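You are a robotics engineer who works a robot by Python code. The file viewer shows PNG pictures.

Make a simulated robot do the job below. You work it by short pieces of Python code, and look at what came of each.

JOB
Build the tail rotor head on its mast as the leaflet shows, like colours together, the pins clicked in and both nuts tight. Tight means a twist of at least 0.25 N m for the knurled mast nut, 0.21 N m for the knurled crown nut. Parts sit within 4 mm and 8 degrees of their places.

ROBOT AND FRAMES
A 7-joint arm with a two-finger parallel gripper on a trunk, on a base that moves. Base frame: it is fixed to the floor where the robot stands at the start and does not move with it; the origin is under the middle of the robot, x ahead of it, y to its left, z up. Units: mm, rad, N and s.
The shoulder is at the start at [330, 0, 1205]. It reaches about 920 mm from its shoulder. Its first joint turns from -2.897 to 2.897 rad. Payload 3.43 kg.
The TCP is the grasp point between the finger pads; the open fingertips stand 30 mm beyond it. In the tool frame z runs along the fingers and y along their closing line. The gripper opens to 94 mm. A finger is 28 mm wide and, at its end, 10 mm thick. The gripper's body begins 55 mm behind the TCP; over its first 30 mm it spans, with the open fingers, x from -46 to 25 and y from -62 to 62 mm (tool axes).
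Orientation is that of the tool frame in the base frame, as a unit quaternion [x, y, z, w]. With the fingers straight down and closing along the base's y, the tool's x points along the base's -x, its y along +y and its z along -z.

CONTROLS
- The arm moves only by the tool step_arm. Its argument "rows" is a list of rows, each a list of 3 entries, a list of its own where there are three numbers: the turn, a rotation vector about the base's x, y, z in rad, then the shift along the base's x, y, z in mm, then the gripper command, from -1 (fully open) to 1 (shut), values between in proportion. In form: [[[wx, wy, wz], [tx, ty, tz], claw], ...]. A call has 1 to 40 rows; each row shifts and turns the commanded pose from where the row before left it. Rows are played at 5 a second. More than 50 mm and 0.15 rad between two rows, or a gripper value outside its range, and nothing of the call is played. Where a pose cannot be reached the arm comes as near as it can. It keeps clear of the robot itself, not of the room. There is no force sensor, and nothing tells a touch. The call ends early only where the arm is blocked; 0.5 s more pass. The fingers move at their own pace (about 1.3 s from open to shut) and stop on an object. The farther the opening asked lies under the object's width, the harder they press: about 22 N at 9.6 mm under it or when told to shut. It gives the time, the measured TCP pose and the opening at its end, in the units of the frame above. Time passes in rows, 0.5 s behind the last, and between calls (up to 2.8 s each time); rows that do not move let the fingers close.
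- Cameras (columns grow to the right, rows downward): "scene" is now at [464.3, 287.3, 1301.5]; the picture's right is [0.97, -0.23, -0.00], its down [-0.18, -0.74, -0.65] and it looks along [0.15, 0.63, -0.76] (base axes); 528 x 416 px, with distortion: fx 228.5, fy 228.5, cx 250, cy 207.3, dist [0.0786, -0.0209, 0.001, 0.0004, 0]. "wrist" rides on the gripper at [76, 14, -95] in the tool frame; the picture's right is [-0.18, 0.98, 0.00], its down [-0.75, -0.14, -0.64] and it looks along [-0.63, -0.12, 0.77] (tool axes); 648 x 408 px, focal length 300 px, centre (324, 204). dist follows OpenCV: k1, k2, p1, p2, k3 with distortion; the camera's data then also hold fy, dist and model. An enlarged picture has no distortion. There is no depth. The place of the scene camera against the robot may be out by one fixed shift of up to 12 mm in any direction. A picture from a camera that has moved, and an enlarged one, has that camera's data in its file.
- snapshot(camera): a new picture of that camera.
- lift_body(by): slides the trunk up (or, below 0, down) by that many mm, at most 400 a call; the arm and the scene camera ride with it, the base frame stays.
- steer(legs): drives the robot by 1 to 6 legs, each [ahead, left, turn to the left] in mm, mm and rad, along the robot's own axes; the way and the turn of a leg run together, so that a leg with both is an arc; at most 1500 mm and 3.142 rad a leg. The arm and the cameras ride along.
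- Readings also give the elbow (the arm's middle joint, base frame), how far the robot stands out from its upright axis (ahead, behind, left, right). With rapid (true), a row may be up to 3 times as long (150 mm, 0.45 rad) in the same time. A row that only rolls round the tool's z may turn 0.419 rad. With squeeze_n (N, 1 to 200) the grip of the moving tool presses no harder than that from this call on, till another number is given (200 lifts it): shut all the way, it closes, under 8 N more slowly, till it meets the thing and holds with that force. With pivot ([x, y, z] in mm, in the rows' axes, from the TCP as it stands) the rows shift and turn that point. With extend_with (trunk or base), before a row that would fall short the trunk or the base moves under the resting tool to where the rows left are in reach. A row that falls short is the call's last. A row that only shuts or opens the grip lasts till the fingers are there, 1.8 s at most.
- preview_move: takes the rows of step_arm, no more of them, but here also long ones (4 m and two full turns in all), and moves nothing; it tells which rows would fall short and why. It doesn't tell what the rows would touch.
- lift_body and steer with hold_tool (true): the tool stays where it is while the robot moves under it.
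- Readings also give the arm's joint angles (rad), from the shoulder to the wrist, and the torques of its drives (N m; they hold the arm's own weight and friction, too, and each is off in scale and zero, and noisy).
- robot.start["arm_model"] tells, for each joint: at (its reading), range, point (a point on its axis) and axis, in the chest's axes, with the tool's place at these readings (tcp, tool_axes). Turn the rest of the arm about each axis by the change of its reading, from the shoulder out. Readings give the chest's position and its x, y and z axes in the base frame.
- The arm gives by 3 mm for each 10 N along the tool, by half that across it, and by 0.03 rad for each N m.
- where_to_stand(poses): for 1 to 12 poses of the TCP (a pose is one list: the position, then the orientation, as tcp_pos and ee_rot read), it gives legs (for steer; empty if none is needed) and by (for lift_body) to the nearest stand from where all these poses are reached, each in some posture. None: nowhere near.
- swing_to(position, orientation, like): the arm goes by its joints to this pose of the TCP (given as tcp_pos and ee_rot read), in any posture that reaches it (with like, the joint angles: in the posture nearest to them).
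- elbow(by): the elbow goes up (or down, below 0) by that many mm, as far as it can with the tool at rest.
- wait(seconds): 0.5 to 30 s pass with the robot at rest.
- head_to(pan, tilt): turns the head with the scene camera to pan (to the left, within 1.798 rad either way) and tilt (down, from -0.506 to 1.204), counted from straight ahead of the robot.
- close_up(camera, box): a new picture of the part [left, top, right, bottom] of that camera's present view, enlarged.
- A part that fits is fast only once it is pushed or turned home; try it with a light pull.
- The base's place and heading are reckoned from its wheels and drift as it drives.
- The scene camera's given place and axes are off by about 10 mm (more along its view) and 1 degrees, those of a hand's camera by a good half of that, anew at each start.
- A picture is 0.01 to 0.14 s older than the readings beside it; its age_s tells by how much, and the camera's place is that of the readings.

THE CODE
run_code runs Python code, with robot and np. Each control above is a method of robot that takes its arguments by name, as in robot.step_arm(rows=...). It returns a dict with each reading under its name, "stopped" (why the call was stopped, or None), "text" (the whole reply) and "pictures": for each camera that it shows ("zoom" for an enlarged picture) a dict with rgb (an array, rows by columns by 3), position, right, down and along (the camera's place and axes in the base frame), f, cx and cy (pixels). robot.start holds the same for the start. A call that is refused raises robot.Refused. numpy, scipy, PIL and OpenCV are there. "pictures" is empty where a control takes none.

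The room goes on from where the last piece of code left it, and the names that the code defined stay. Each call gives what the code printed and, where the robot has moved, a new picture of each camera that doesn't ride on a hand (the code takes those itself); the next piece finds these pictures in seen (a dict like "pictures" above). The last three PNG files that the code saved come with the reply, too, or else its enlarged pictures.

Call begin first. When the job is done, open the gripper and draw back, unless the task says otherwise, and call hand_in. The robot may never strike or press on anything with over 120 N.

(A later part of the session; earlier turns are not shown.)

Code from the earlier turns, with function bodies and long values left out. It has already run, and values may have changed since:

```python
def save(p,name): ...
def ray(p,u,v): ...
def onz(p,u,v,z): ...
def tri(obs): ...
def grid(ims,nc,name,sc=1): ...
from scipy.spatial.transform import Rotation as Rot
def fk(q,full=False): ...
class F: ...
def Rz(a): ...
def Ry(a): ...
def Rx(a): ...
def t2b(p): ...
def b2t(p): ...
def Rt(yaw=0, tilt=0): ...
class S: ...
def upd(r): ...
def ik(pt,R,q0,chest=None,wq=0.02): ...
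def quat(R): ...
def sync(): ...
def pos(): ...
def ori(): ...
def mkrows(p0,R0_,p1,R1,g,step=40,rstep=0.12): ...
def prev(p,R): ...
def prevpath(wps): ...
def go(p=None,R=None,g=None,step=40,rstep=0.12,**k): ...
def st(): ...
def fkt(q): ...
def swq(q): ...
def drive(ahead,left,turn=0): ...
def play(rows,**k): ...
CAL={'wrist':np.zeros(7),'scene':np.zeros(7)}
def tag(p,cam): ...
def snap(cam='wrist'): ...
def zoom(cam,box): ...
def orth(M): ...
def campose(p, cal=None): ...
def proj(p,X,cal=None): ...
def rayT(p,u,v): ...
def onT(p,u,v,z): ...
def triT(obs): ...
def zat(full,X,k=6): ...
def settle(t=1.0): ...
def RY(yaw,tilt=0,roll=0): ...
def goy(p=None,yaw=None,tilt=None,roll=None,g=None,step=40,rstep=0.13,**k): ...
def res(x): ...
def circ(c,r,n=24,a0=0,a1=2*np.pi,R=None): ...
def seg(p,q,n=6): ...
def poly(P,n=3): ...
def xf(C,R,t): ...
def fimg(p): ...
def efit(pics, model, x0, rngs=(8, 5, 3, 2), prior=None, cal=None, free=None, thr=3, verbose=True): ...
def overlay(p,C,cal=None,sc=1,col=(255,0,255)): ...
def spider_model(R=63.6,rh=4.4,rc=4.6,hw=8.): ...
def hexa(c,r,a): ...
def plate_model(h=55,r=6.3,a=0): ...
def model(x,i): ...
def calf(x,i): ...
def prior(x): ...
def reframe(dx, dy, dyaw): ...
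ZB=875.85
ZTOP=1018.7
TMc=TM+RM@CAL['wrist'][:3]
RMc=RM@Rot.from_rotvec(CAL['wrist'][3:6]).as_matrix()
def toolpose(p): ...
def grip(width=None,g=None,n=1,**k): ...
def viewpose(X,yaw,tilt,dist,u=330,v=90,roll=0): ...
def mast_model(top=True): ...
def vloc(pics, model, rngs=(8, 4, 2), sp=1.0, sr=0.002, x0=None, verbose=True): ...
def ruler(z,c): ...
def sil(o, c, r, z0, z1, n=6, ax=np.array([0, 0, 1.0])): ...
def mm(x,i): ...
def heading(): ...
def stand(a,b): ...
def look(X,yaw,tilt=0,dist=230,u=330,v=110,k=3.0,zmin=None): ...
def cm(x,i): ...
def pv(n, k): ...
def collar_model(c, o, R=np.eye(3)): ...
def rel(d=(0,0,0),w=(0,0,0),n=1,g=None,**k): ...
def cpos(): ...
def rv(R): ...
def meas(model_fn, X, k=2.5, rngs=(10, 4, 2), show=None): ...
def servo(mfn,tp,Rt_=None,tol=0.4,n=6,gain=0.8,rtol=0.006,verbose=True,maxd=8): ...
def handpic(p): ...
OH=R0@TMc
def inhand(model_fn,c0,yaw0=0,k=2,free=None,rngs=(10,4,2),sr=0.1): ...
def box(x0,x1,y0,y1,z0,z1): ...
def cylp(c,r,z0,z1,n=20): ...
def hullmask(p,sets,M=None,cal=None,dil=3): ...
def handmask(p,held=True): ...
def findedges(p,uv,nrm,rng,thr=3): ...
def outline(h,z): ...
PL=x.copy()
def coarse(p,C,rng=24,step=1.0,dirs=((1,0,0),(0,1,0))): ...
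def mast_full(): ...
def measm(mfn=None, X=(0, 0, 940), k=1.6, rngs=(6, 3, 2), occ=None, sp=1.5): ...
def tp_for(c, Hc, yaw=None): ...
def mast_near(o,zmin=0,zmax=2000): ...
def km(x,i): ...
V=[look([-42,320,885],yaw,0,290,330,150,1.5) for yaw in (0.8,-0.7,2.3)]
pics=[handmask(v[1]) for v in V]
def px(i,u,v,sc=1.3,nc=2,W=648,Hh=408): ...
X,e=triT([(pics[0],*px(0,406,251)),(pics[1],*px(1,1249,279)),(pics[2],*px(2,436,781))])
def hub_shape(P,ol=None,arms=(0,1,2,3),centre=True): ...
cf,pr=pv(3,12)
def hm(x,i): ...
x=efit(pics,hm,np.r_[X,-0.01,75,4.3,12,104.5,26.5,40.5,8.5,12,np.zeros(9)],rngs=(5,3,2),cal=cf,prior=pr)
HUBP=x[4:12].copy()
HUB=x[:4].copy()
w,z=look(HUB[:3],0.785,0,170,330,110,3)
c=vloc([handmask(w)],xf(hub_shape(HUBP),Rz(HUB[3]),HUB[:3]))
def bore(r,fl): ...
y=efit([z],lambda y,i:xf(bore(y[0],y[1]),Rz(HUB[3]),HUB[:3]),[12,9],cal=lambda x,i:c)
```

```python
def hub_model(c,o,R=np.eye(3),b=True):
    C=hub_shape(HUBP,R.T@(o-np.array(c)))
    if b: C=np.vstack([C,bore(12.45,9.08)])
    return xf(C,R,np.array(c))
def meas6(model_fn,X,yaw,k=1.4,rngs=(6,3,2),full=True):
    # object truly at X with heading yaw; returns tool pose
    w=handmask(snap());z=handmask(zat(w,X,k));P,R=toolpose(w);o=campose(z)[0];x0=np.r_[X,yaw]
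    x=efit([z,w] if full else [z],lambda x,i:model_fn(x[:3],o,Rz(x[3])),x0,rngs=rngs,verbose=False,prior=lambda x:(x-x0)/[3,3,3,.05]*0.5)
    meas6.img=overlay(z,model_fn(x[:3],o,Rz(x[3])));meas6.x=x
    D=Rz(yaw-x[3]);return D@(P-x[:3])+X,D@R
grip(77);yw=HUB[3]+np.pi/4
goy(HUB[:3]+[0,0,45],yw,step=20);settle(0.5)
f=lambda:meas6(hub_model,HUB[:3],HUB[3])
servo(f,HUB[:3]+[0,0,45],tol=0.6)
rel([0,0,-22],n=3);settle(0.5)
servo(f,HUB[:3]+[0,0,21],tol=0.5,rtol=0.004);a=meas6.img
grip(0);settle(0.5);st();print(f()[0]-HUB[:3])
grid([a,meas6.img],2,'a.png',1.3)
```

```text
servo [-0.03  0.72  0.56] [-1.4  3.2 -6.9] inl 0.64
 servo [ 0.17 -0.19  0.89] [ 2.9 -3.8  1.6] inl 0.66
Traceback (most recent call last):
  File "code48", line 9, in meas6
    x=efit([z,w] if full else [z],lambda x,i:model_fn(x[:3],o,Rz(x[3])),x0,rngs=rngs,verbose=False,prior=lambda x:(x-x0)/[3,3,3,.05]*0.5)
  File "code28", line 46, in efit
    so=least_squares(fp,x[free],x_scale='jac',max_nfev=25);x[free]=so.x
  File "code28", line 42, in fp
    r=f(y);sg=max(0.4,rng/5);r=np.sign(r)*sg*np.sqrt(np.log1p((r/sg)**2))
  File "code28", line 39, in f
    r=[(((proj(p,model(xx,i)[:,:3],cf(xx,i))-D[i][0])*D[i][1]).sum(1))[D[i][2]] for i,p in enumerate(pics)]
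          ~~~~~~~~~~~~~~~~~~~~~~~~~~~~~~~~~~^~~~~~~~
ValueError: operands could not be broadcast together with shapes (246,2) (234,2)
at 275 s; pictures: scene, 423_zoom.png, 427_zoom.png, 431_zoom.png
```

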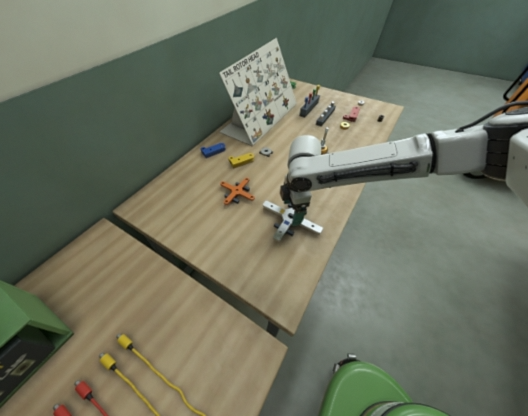

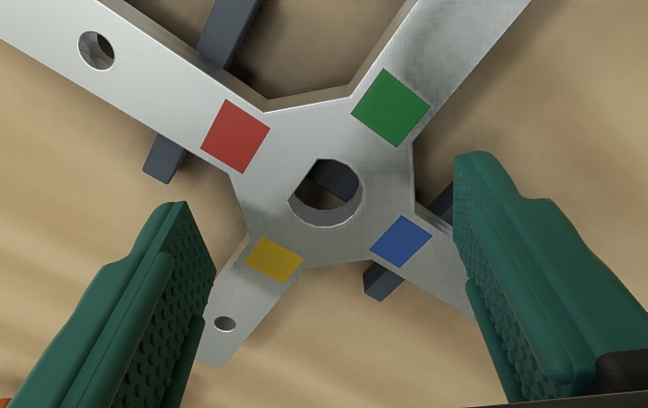

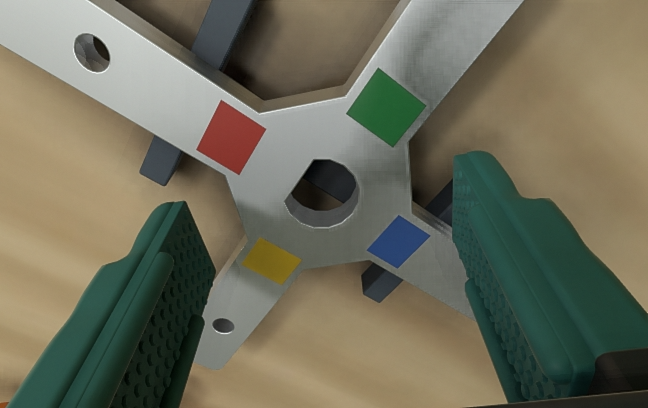

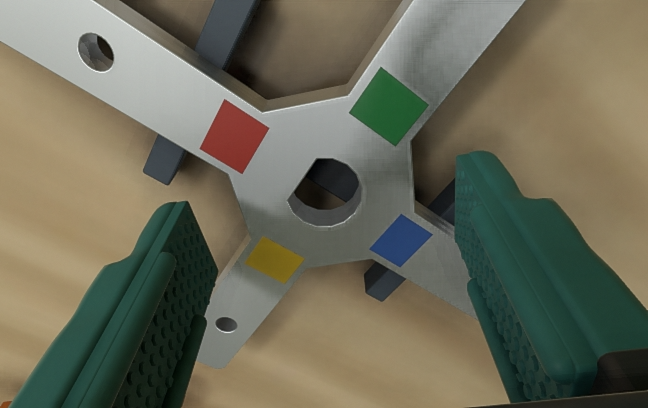

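```python
def hub_model(c,o,R=np.eye(3),b=True):
    C=hub_shape(HUBP)
    if b: C=np.vstack([C,bore(12.45,9.08)])
    return xf(C,R,np.array(c))
servo(f,HUB[:3]+[0,0,45],tol=0.7)
rel([0,0,-22],n=3);settle(0.5)
servo(f,HUB[:3]+[0,0,21],tol=0.5,rtol=0.005);a=meas6.img
grip(0);settle(0.5);st();print(f()[0]-HUB[:3])
grid([a,meas6.img],2,'a.png',1.3)
```

```text
servo [ 0.1  -0.12  0.21] [ 3.6 -3.1  2.1] inl 0.67
 servo [-0.21  0.64 -2.  ] [ 0.5 -3.2  1. ] inl 0.64
 servo [ 0.22 -0.19 -0.67] [ 2.1 -3.5  1.4] inl 0.63
 servo [-0.75 -0.71 -0.37] [ 3.6 -3.9  1.8] inl 0.64
 servo [-0.02 -0.08 -0.02] [ 3.  -3.9  1.8] inl 0.64
pos [-43.4 309.6 907.3] err [0.37 0.23 0.39] [-0.0004  0.0033 -0.0005] w 61.8 q [ 1.71  1.24 -2.15  1.84  1.06 -1.15 -0.43] elbow [-349.  303. 1265.] chest [-337.  646. 1403.]
[-0.32817262 -0.54176251 21.6338059 ]
at 281 s; pictures: scene, a.png
```

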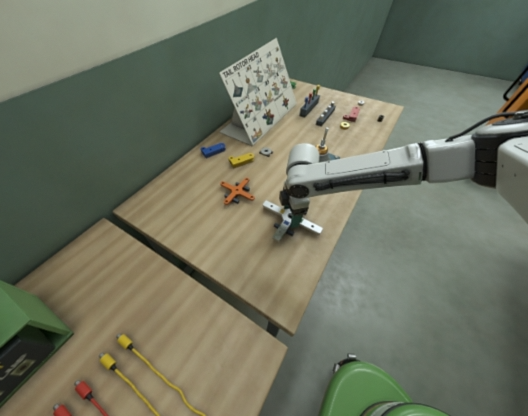

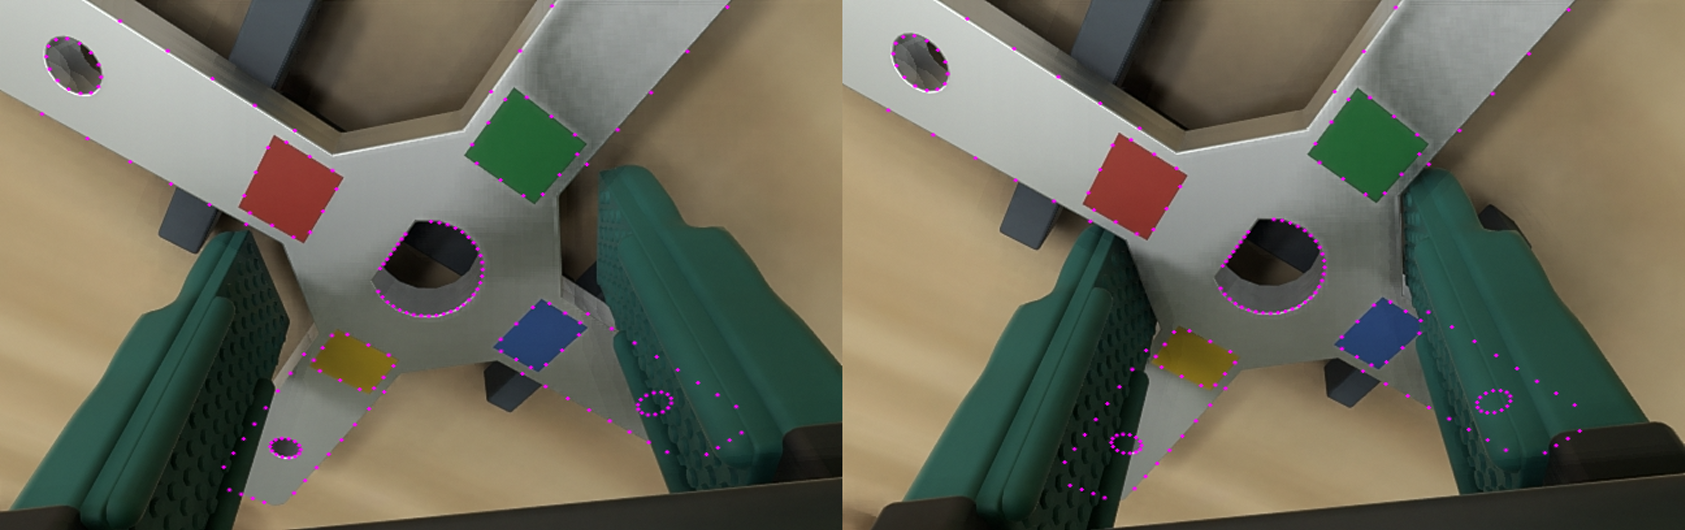

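```python
def inhand(model_fn,c0,yaw0=0,k=2,free=None,rngs=(10,4,2),sr=0.1,full=False,mask=True,verbose=True,x0=None):
    w0=snap();w=handpic(w0);z0=zat(w,c0,k);z=handpic(z0)
    if mask:
        z['mask']=handmask(z0,False)['mask'];w['mask']=handmask(w0,False)['mask']
    m=lambda x,i:model_fn(x[:3],OH,HR(x))
    x0=np.r_[c0,0,0,yaw0] if x0 is None else np.array(x0)
    x=efit([z,w] if full else [z],m,x0,rngs=rngs,free=free,prior=lambda x:np.r_[(x[:3]-x0[:3])/3,(x[3:]-x0[3:])/sr]*0.5,verbose=verbose)
    inhand.img=overlay(z,m(x,0));inhand.z=z;return x
def HR(x): return Rot.from_rotvec([x[3],x[4],0]).as_matrix()@Rz(x[5])
rel([0,0,12],n=3);settle(0.5)
H=inhand(hub_model,[0.6,0,-21.6],-np.pi/4,k=1.4,full=True);print(H.round(3),S.w);st()
goy(cpos()+[0,0,60],step=20);goy([-10,380,1130],step=25);settle(0.5)
H=inhand(hub_model,H[:3],H[5],k=1.4,full=True);print(H.round(3),S.w)
grid([inhand.img],1,'a.png',1.3)
```

```text
fit n 243 / 444 med 0.25 inl 0.88
[  0.774   0.128 -21.676  -0.003  -0.008  -0.791] 61.8
pos [-43.52 308.8  919.5 ] err [ 0.26 -0.57  0.59] [-0.0009  0.0052  0.004 ] w 61.8 q [ 1.72  1.26 -2.14  1.87  1.07 -1.17 -0.42] elbow [-353.  297. 1271.] chest [-337.  646. 1403.]
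fit n 241 / 444 med 0.28 inl 0.91
[  0.757   0.108 -21.588   0.002  -0.005  -0.791] 61.7
at 286 s; pictures: scene, a.png
```

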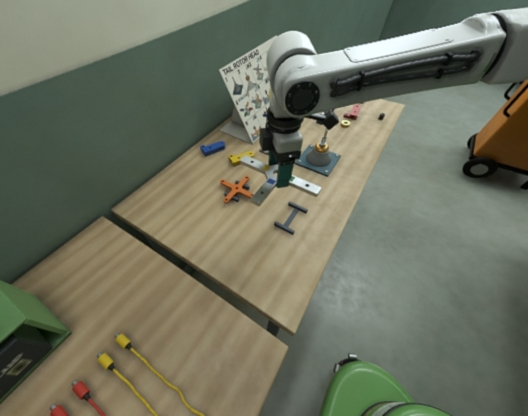

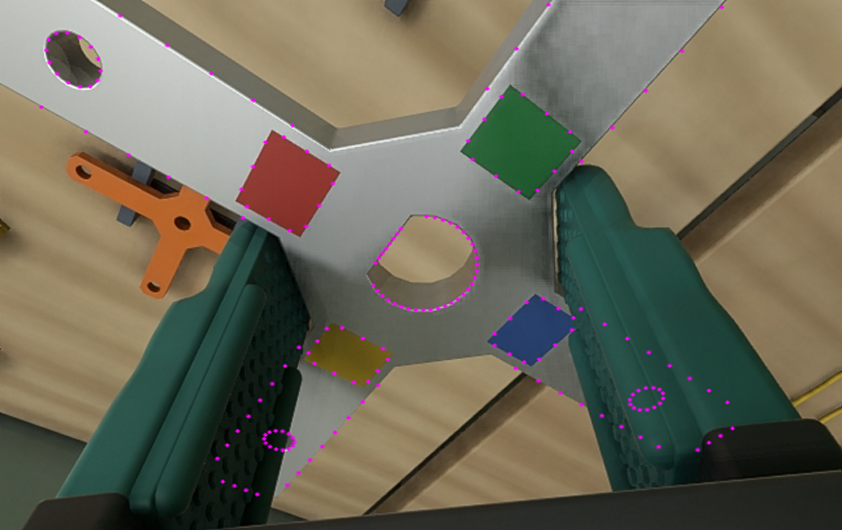

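```python
def hubhulls(x): 
    return [box(*b)@HR(x).T+x[:3] for b in [(-105,105,-12.5,12.5,-12,0),(-12.5,12.5,-105,105,-12,0)]]+[cylp([0,0,0],33,-12,0)@HR(x).T+x[:3]]
S.held=hubhulls(H)
def relocate(mfn=None,occ=None,rng=26,k=1.3,X=(0,0,900)):
    w=snap();z=handmask(zat(w,X,k));C=(mast_near if mfn is None else mfn)(campose(z)[0])
    d=coarse(z,C,rng)
    if occ: hullmask(z,[o+d for o in occ],z['mask'])
    x=efit([z],lambda x,i:xf(C,Rz(x[2]),[x[0],x[1],0]),[d[0],d[1],0],rngs=(6,3,2),prior=lambda x:[x[2]/0.02])
    relocate.img=overlay(z,xf(C,Rz(x[2]),[x[0],x[1],0]));print('reloc',x.round(3));return x
stand(-335,290)
goy([10,10,1120],np.pi/4);settle(1)
x=relocate();grid([relocate.img],1,'a.png',1.5)
```

```text
chest [-338.  307. 1393.] tcp [ -12.   38. 1130.]
fit n 92 / 182 med 0.29 inl 0.79
reloc [-5.691 -4.281 -0.011]
at 292 s; pictures: scene, a.png
```

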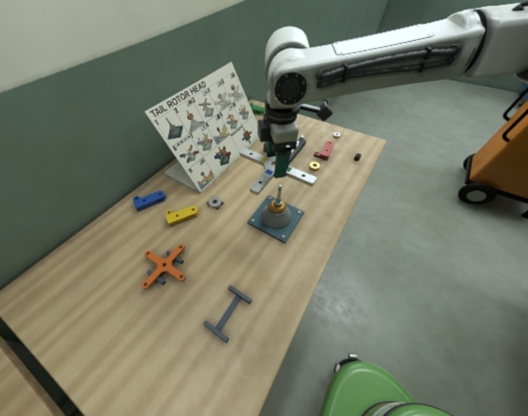

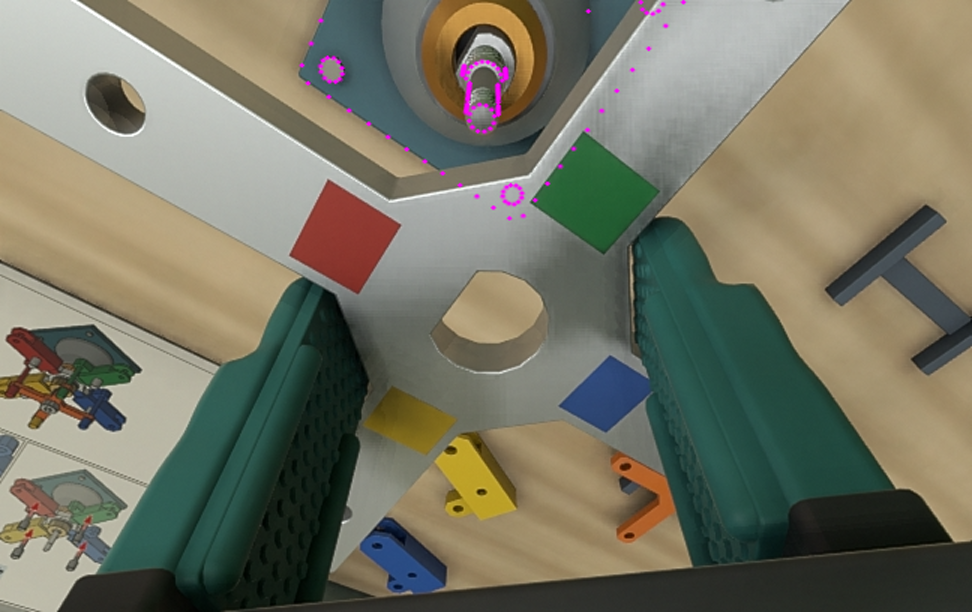

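```python
reframe(*x)
def mast_up(o,zmin):
    an=np.arctan2(o[1],o[0])
    D=np.vstack([circ([0,0,ZTOP],3.75,12),sil(o,[0,0,0],4.92,976,1002,14),sil(o,[0,0,0],4.85,1004,1016,6),sil(o,[0,0,0],7.85,950,970,12),circ([0,0,972.2],6.45,12,an-1.8,an+1.8),circ([0,0,1002.9],4.92,8,an-1.2,an+1.2)])
    return D[D[:,2]>zmin]
def mast_low(o):
    an=np.arctan2(o[1],o[0])
    return np.vstack([plate_model(55.47,6.04,0)+[0,0,ZB,0,0,0],outline(PL[0],PL[1]),circ([0,0,PL[1]],PL[2],16,an-1.4,an+1.4)])
def measm(low=mast_low,up=None,X=(0,0,950),k=2,rngs=(6,3,2),occ=None,sp=0.8,sr=0.0015):
    w=snap();z=zat(w,X,k);o=campose(z)[0];pics=[];Cs=[]
    for p in (z,w):
        if low is not None:
            handmask(p)
            if occ: hullmask(p,occ,p['mask'])
            pics.append(p);Cs.append(low(o))
    if up is not None:
        q=handmask(dict(z),False);pics.append(q);Cs.append(up(o))
    c0=CAL['wrist']
    x=efit(pics,lambda x,i:Cs[i],np.zeros(6),rngs=rngs,prior=lambda x:np.r_[x[:3]/sp,x[3:]/sr]*0.5,cal=lambda x,i:c0+np.r_[x,0],verbose=False)
    c=c0+np.r_[x,0];o,R,f=campose(z,c);Rt_=R@RMc.T
    measm.img=overlay(z,np.vstack(Cs),c);measm.c=c;measm.z=z;measm.w=w;measm.x=x;measm.n=len(efit.r)
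    return o-Rt_@TMc,Rt_
yw=-H[5]
goy(tp_for([0,0,1045],H,yw),yw);settle(0.5)
servo(lambda:measm(mast_near),tp_for([0,0,1045],H),tol=0.6);a=measm.img
goy(cpos()+[0,0,-55],step=12);settle(0.5)
servo(lambda:measm(up=lambda o:mast_up(o,992)),tp_for([0,0,990],H),tol=0.5);b=measm.img;print(measm.x,measm.n)
grid([a,b],2,'a.png',1.3)
```

```text
servo [ 3.72  2.16 -1.92] [ 0.8 -0.3  3.7] inl 0.05
 servo [0.37 0.1  2.12] [-0.5 -0.9  4.7] inl 0.04
 servo [ 0.54 -0.44 -0.39] [ 1.3 -3.   5.9] inl 0.04
 servo [ 0.97 -0.46 -2.18] [ 1.5 -1.5  4.7] inl 0.07
 servo [-2.24 -0.14  0.54] [-0.4 -1.9  4.8] inl 0.15
 servo [-0.93 -0.14  0.73] [-0.2 -1.2  3.7] inl 0.16
 servo [-0.3   0.51 -0.33] [ 0.3 -0.8  2.8] inl 0.15
 servo [ 0.15 -0.2  -0.38] [-0.4 -1.1  4.5] inl 0.16
[-0.30425881  0.68871062  0.66782     0.00012489 -0.00004496  0.00024156] 50
at 301 s; pictures: scene, a.png
```

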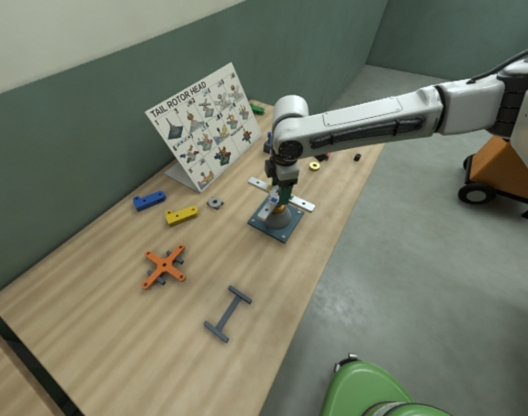

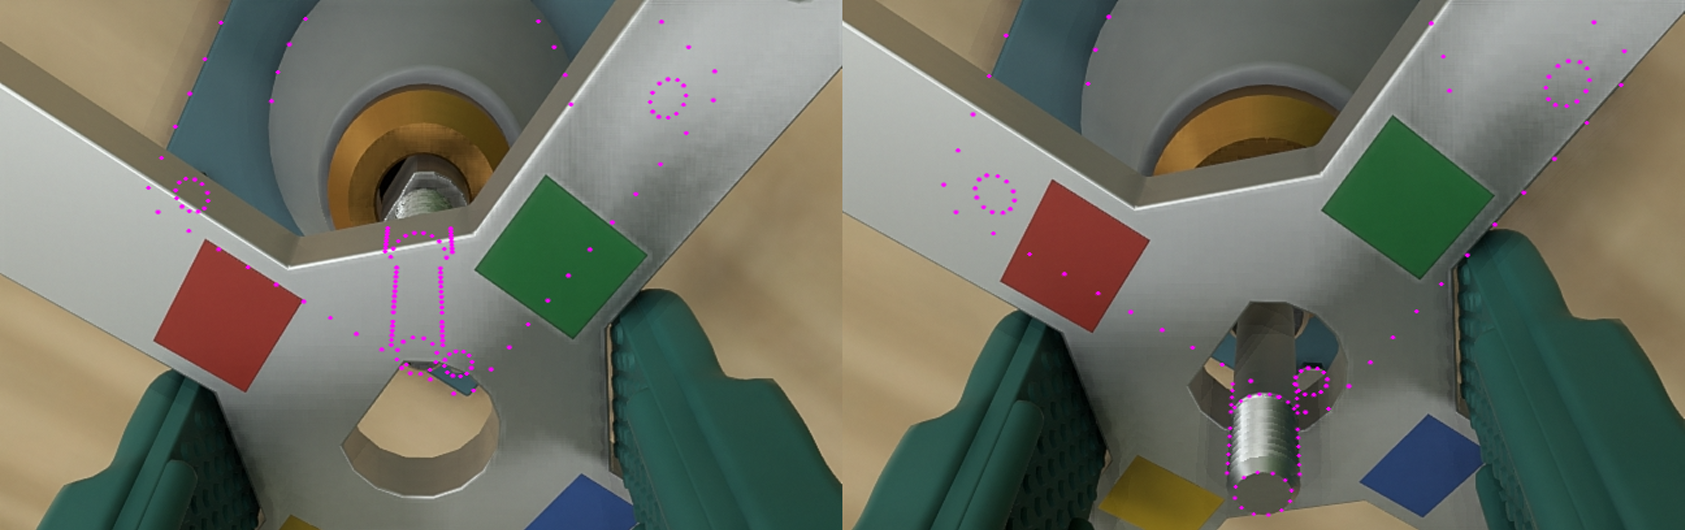

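```python
rel([0,0,-12],n=4);settle(0.5);P,R=measm(up=lambda o:mast_up(o,980));print(P-tp_for([0,0,978],H))
rel([0,0,-14],n=5);settle(0.5)
f=lambda:measm(up=lambda o:mast_up(o,965),X=[0,0,975],k=2)
servo(f,tp_for([0,-0.1,963],H),tol=0.3);print(measm.x,measm.n);a=measm.img
print(inhand(hub_model,H[:3],H[5],k=1.4,full=True).round(3))
w=snap();z=zat(w,[0,0,958],4.5)
grid([a,overlay(z,np.vstack([circ([0,0,947.5],11.4,40),seg([-7,-8.5,947.5],[7,-8.5,947.5],10)]),measm.c)],2,'a.png',1.3)
```

```text
[0.71349211 0.76247123 0.32174614]
 servo [ 0.33 -0.24  1.69] [-0.2 -0.7  4.8] inl 0.21
 servo [-0.09 -0.13 -1.97] [-0.3 -1.   4. ] inl 0.26
 servo [-0.32  0.07 -0.52] [-0.5 -0.8  4.5] inl 0.25
 servo [-0.3   0.12 -0.61] [-0.3 -0.7  4.6] inl 0.25
 servo [ 0.19 -0.56  2.46] [ 0.6 -1.2  4.7] inl 0.2
 servo [ 0.11  0.58 -2.36] [-0.9 -0.1  4.5] inl 0.26
[-0.36028386  0.81709752 -1.30189855  0.00013196 -0.00067721 -0.00008325] 90
fit n 229 / 444 med 0.2 inl 0.9
[  0.742   0.152 -21.606  -0.002  -0.008  -0.792]
at 309 s; pictures: scene, a.png
```

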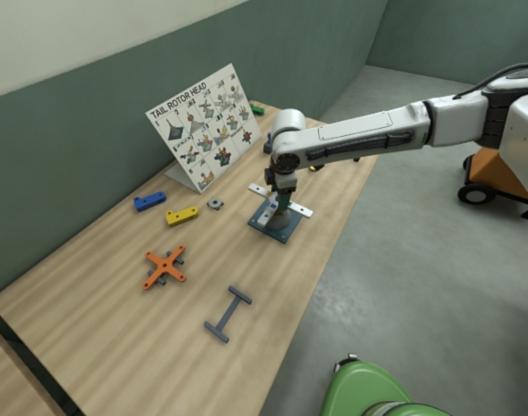

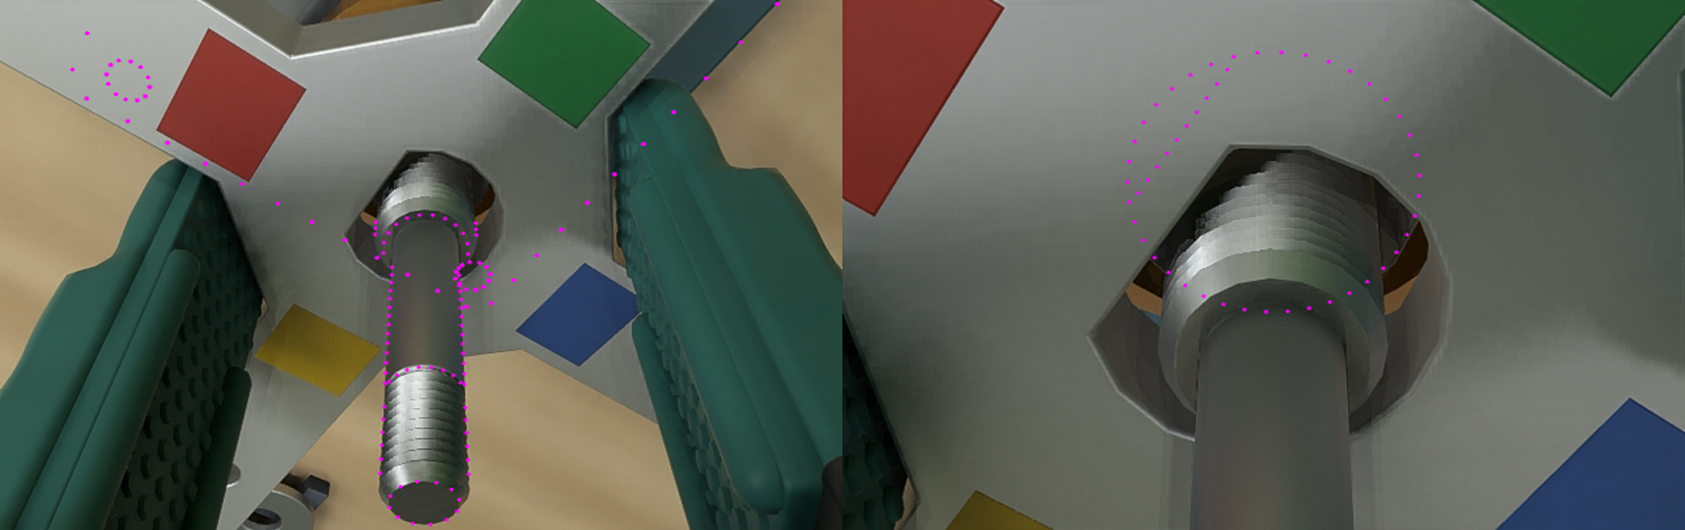

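```python
def servo(mfn,tp,Rt_=None,tol=0.4,n=6,gain=0.8,rtol=0.006,verbose=True,maxd=8,ztol=None):
    Rt_=RY(S.yaw,S.tilt,S.roll) if Rt_ is None else Rt_
    T=np.array([tol,tol,tol if ztol is None else ztol])
    for i in range(n):
        P,R=mfn();e=np.array(tp)-P;er=rv(Rt_@R.T);servo.P=P;servo.R=R;servo.e=e
        if verbose: print(' servo',e.round(2),(er*1000).round(1),'read',(np.array(tp)-pos()).round(1),'cmd',(np.array(tp)-cpos()).round(1),'n',len(efit.r),'in',np.mean(np.abs(efit.r)<1).round(2))
        if (np.abs(e)<T).all() and np.abs(er).max()<rtol: return True
        if np.linalg.norm(e)>maxd: print('too far');return False
        if i<n-1: rel(np.where(np.abs(e)>T*0.5,e*gain,0),er*gain if np.abs(er).max()>rtol else (0,0,0));settle(0.5)
    return False
servo(f,tp_for([0,-0.1,963],H),tol=0.35,ztol=5)
for i in range(5):
    rel([0,0,-2],n=2);P,R=f();print((P-tp_for([0,0,0],H)).round(2),'read',(pos()-tp_for([0,0,0],H)).round(1),'cmd',(cpos()-tp_for([0,0,0],H)).round(1),S.tau.round(1))
grid([measm.img],1,'a.png',1.3)
```

```text
servo [ 0.11  0.58 -2.36] [-1.  -0.1  4.5] read [ 0.6  2.  -2.3] cmd [-1.1 -1.1 -1. ] n 90 in 0.9
 servo [ 0.17 -0.17 -1.43] [ 0.1 -1.2  5.7] read [ 0.6  0.  -0.5] cmd [-1.1 -1.6 -1. ] n 93 in 0.85
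[  0.02  -0.03 962.32] read [ -1.   -0.4 962.4] cmd [  1.1   1.5 962. ] [ 0.1 21.4  9.6  0.6 -1.5  0.1 -0. ]
[ -0.42   0.75 960.29] read [ -0.7   0.8 959.4] cmd [  1.1   1.5 960. ] [-0.1 21.1 10.   1.2 -1.4  0.1 -0. ]
[ -0.9    0.21 959.59] read [ -0.8   0.5 958.4] cmd [  1.1   1.5 958. ] [ 1.  21.   9.7  1.5 -1.5  0.  -0. ]
[ -0.7   -0.21 956.84] read [  0.4  -0.8 957.5] cmd [  1.1   1.5 956. ] [ 0.6 21.2  9.5  0.9 -1.4 -0.  -0. ]
[ -0.65   1.46 954.65] read [ -1.1   0.5 954.7] cmd [  1.1   1.5 954. ] [ 1.1 21.   8.8  0.9 -1.1 -0.6  0.1]
at 314 s; pictures: scene, a.png
```

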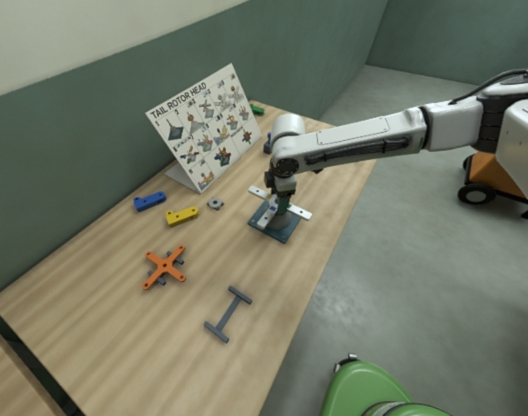

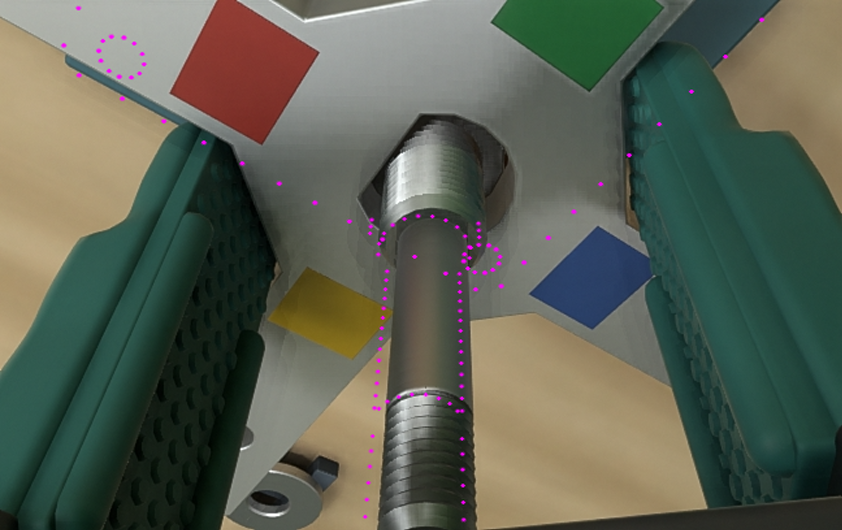

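```python
f=lambda:measm(up=lambda o:mast_up(o,958),X=[0,0,975],k=2,rngs=(16,8,3,2))
print(inhand(hub_model,H[:3],H[5],k=1.4,full=True).round(3))
for i in range(4):
    rel([0,0,-2],n=2);P,R=f();print((P-tp_for([0,0,0],H)).round(2),'read',(pos()-tp_for([0,0,0],H)).round(1),'cmd',(cpos()-tp_for([0,0,0],H)).round(1),S.tau.round(1))
print(inhand(hub_model,H[:3],H[5],k=1.4,full=True).round(3))
grid([measm.img],1,'a.png',1.3)
```

```text
fit n 223 / 444 med 0.2 inl 0.93
[  0.744   0.15  -21.597  -0.003  -0.009  -0.792]
[ -0.2    0.25 954.49] read [ -0.2  -1.1 954.1] cmd [  1.1   1.5 952. ] [ 1.7 20.7  8.3  0.4 -0.9 -1.   0. ]
[ -0.07   0.2  950.64] read [ -0.2  -0.  949.5] cmd [  1.1   1.5 950. ] [ 0.2 21.2  9.8  0.7 -1.4 -0.2  0.1]
[ -0.01   0.55 948.94] read [ -0.4   0.5 947.5] cmd [  1.1   1.5 948. ] [ 0.  20.4  8.9  1.3 -0.8 -0.3 -0.1]
[ -0.01   0.57 947.5 ] read [  0.    1.  945.6] cmd [  1.1   1.5 946. ] [-0.4 20.2  8.4  1.7 -0.4 -0.3  0. ]
fit n 236 / 444 med 0.3 inl 0.89
[  0.727   0.136 -21.616  -0.003  -0.01   -0.791]
at 316 s; pictures: scene, a.png
```

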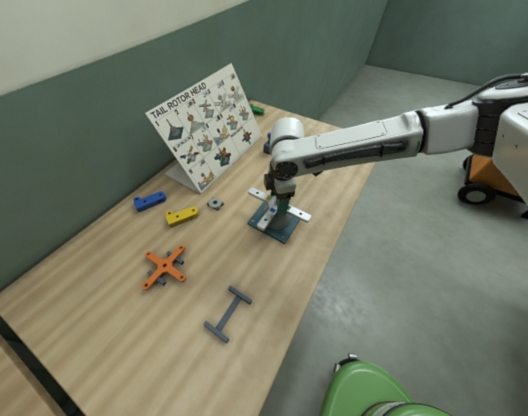

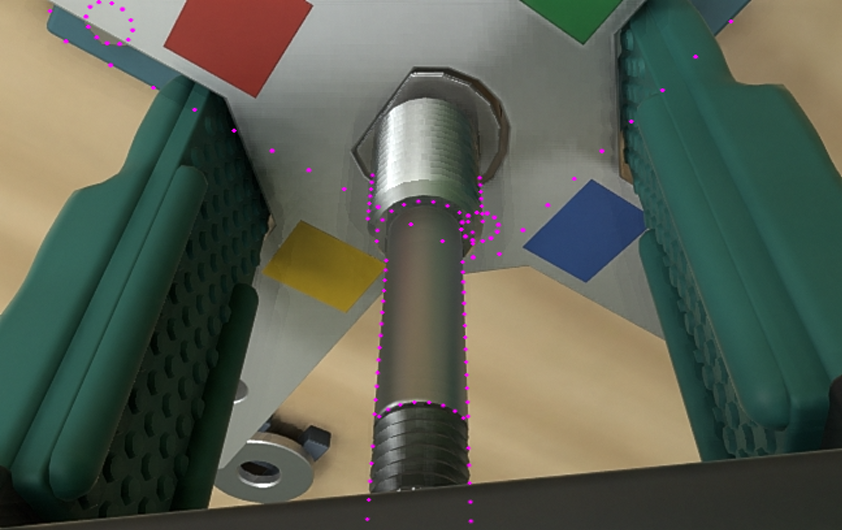

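```python
rel([0,0,-1.5],n=2);P,R=f();print((P-tp_for([0,0,0],H)).round(2),S.tau.round(1))
grip(66);grip(77);S.held=[]
goy(cpos()+[0,0,110],step=25)
V=[];cs=[]
for yaw in (0.785,-0.785,2.356):
    w,z=look([0,0,947],yaw,0,270,330,150,1.5,zmin=1062)
    P,R=measm(up=lambda o:mast_up(o,952),X=[0,0,960],k=1.6,rngs=(10,4,2),occ=hubhulls(np.r_[0,0,947.6,0,0,0]));V.append(handmask(z));cs.append(measm.c);print(measm.x.round(3),(P-toolpose(w)[0]).round(2))
x=efit(V,lambda x,i:hub_model(x[:3],None,HR(x),False),[0,0,947.6,0,0,0],cal=lambda x,i:cs[i]);print(x.round(4));HB=x.copy()
grid([overlay(V[i],hub_model(x[:3],None,HR(x),False),cs[i]) for i in range(3)]+[measm.img],2,'a.png',1.3)
```

```text
[  0.1    0.65 947.37] [-0.4 17.2  6.9  1.1 -0.2 -0.  -0.1]
[-0.174  1.079 -0.203 -0.001  0.    -0.   ] [0.75 0.32 0.94]
[ 1.086  0.936  0.213 -0.     0.002  0.002] [1.59 0.02 0.46]
[ 0.889  0.313  0.268  0.    -0.     0.   ] [-0.94 -0.15 -0.01]
fit n 552 / 552 med 0.3 inl 0.94
[ -0.3972   0.2814 947.8994  -0.0005   0.001   -0.0048]
at 332 s; pictures: scene, a.png
```

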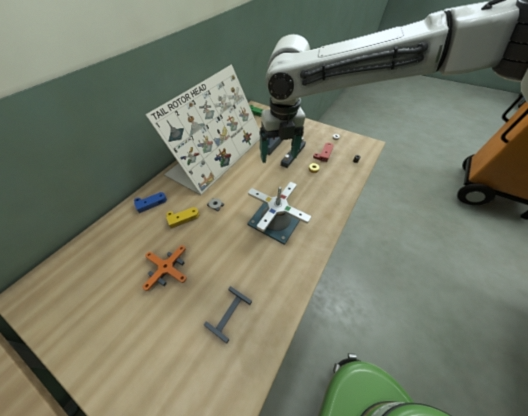

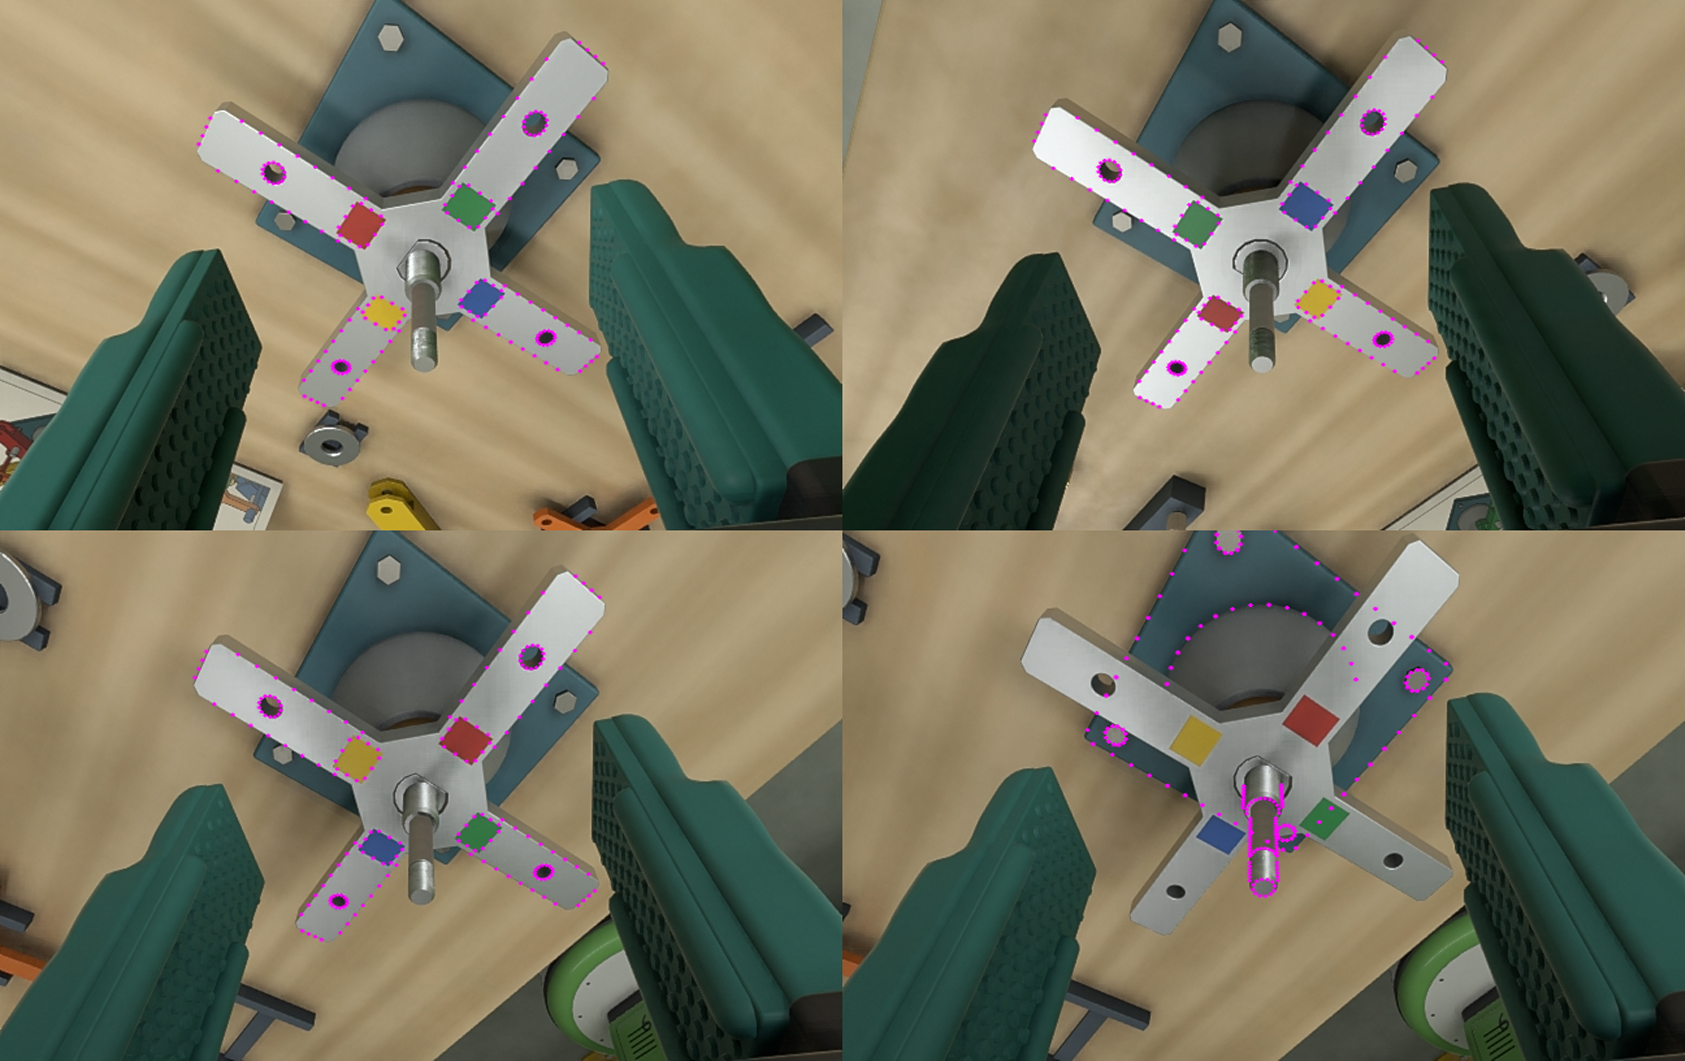

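```python
reframe(-0.47,-0.06,0)
goy([120,60,1090],1.0)
V=[look([206,62,873],yaw,0,215,330,150,4) for yaw in (1.1,0,-1.1)];st()
grid([v[1]['rgb'] for v in V]+[V[1][0]['rgb']],2,'a.png',1.3)
```

```text
pos [192.16  96.25 976.7 ] err [ 0.78 -3.12 -0.01] [ 0.0013  0.0016 -0.0032] w 76.5 q [ 1.08  1.14 -1.7   1.5   1.15 -1.42  1.6 ] elbow [-141.   33. 1249.] chest [-334.  308. 1404.]
at 344 s; pictures: scene, a.png
```

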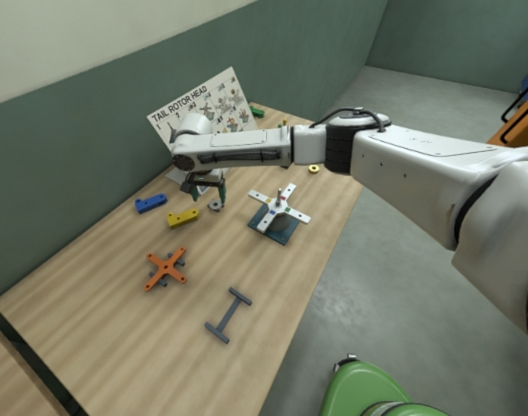

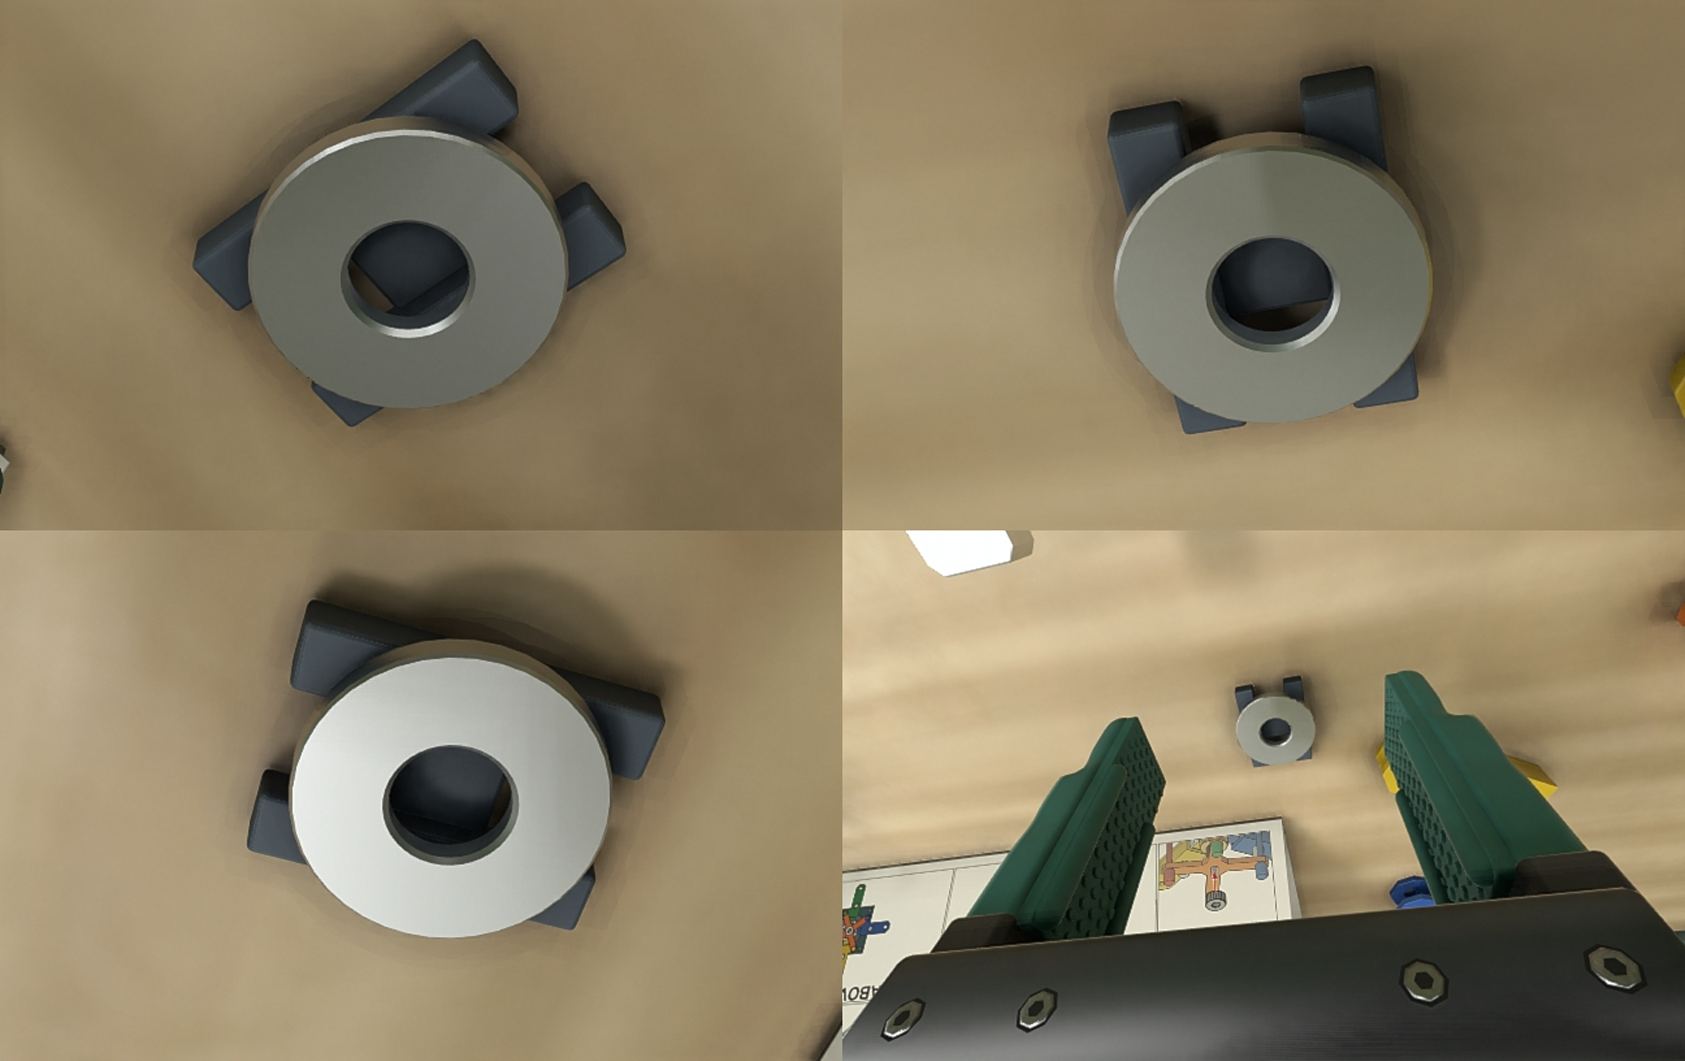

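```python
pics=[v[1] for v in V]
X,e=triT([(pics[0],*px(0,408,277)),(pics[1],*px(1,1273,292)),(pics[2],*px(2,451,804))]);print(X,e)
def ring_shape(o,c,rt,ri,ro,ch,th):
    an=np.arctan2(o[1]-c[1],o[0]-c[0])
    return np.vstack([circ([0,0,0],ri,24),circ([0,0,0],rt,14,an-1.2,an+1.2),circ([0,0,-ch],ro,10,an+1.3,an+2.0),circ([0,0,-ch],ro,10,an-2.0,an-1.3),circ([0,0,-th+ch],ro,12,an-1.1,an+1.1)])
cf,pr=pv(3,7)
wm=lambda x,i:xf(ring_shape(campose(pics[i])[0],x[:3],x[3],x[4],x[5],x[5]-x[3],x[6]),np.eye(3),x[:3])
x=efit(pics,wm,np.r_[X,21.3,9.3,22,4.5,np.zeros(9)],rngs=(8,4,2),cal=cf,prior=pr);print(x.round(2));WA=x.copy()
grid([overlay(pics[i],wm(x,i),cf(x,i)) for i in range(2)],2,'a.png',1.3)
print([ (onT(pics[1],*px(1,u,v),x[2]-x[6])-x[:3]).round(1) for u,v in [(1109,143),(1375,90),(1184,432),(1418,398)]])
```

```text
[209.5   62.2  872.94] [0.86, 0.5, 0.38]
fit n 199 / 210 med 0.18 inl 0.84
[209.53  62.15 873.64  21.34   9.19  21.4    5.6   -0.54   0.55   0.28  -0.19  -0.44  -0.43  -0.17  -0.1    0.17]
[array([-22.8, -17.5,  -5.6]), array([-23.5,  17.7,  -5.6]), array([ 24.8, -17.6,  -5.6]), array([25.2, 17.7, -5.6])]
at 344 s; pictures: a.png
```

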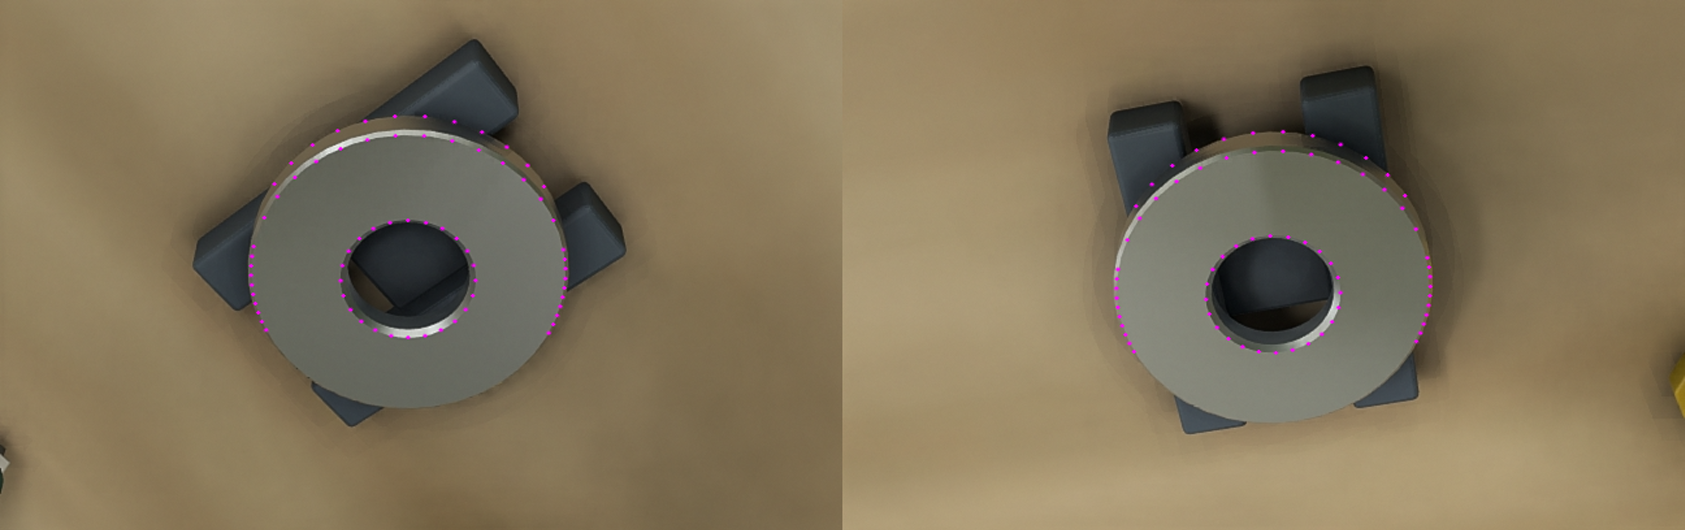

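```python
def washer_shape(o,c,rt=21.25,ri=9.2,ro=21.9,ch=0.65,th=4.6):
    an=np.arctan2(o[1]-c[1],o[0]-c[0])
    return np.vstack([circ([0,0,0],ri,24),circ([0,0,0],rt,14,an-1.2,an+1.2),circ([0,0,-ch],ro,8,an+1.4,an+1.9),circ([0,0,-ch],ro,8,an-1.9,an-1.4),circ([0,0,0],rt+.1,12,an+2.4,an+3.9),circ([0,0,-th+ch],ro,12,an-1.0,an+1.0)])
cf,pr=pv(3,4)
x=efit(pics,lambda x,i:xf(washer_shape(campose(pics[i])[0],x[:3],th=x[3]),np.eye(3),x[:3]),np.r_[WA[:3],4.6,np.zeros(9)],rngs=(4,2),cal=cf,prior=pr);print(x.round(2));WA=x.copy()
def washer_model(c,o,R=np.eye(3)): return xf(washer_shape(o,c,th=WA[3]),R,np.array(c))
cc=WA[:3].copy()
goy([200,70,990],0);grip(60);goy(cc+[0,0,45],0,step=20);settle(0.5)
f=lambda:meas(washer_model,cc,2.5,rngs=(14,6,3,2))
servo(f,cc+[-0.7,0,45],tol=0.6,ztol=1.5)
rel([0,0,-19],n=3);settle(0.5)
servo(f,cc+[-0.7,0,24.5],tol=0.6);a=meas.img
grip(0);settle(0.5);st()
rel([0,0,15],n=3);settle(0.5)
H=inhand(washer_model,[0.7,0,-24.5],free=[0,1,2,3,4],k=2.5,rngs=(14,6,3,2));print(H.round(3))
grid([a,inhand.img],2,'a.png',1.3)
```

```text
fit n 222 / 234 med 0.23 inl 0.88
[209.5   62.15 873.7    4.83  -0.53   0.56   0.46  -0.16  -0.32  -0.71  -0.19  -0.09   0.38]
 servo [ 2.24  1.01 -0.36] [1.8 0.5 2.3] read [0.4 1.  0.3] cmd [-0.7  0.   0. ] n 74 in 0.89
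 servo [ 0.28 -0.14 -0.64] [3.9 0.4 1.1] read [-0.5  0.9 -0.4] cmd [-2.5 -0.8  0. ] n 75 in 0.92
 servo [-0.53  0.66 -1.3 ] [0.5 1.  0.5] read [-1.8  1.1 -0.9] cmd [-2.5 -0.8 -1.5] n 73 in 0.92
 servo [-0.2  -0.13 -0.97] [ 2.1 -1.4  1.4] read [-1.4  0.3 -0.5] cmd [-2.1 -1.3 -0.5] n 73 in 0.95
 servo [-0.52 -0.02 -0.12] [ 1.9 -0.4  0.2] read [-1.1  1.6  0.9] cmd [-2.1 -1.3  0.3] n 73 in 0.92
pos [209.26  60.2  896.6 ] err [-1.62 -3.28 -1.28] [-0.0017  0.0022  0.0009] w 43.4 q [ 0.95  1.14 -1.82  1.13  1.25 -1.18  0.32] elbow [-107.   61. 1241.] chest [-334.  307. 1405.]
fit n 58 / 78 med 0.11 inl 0.93
[ -0.048   0.198 -24.157  -0.003  -0.006   0.   ]
at 356 s; pictures: scene, a.png
```

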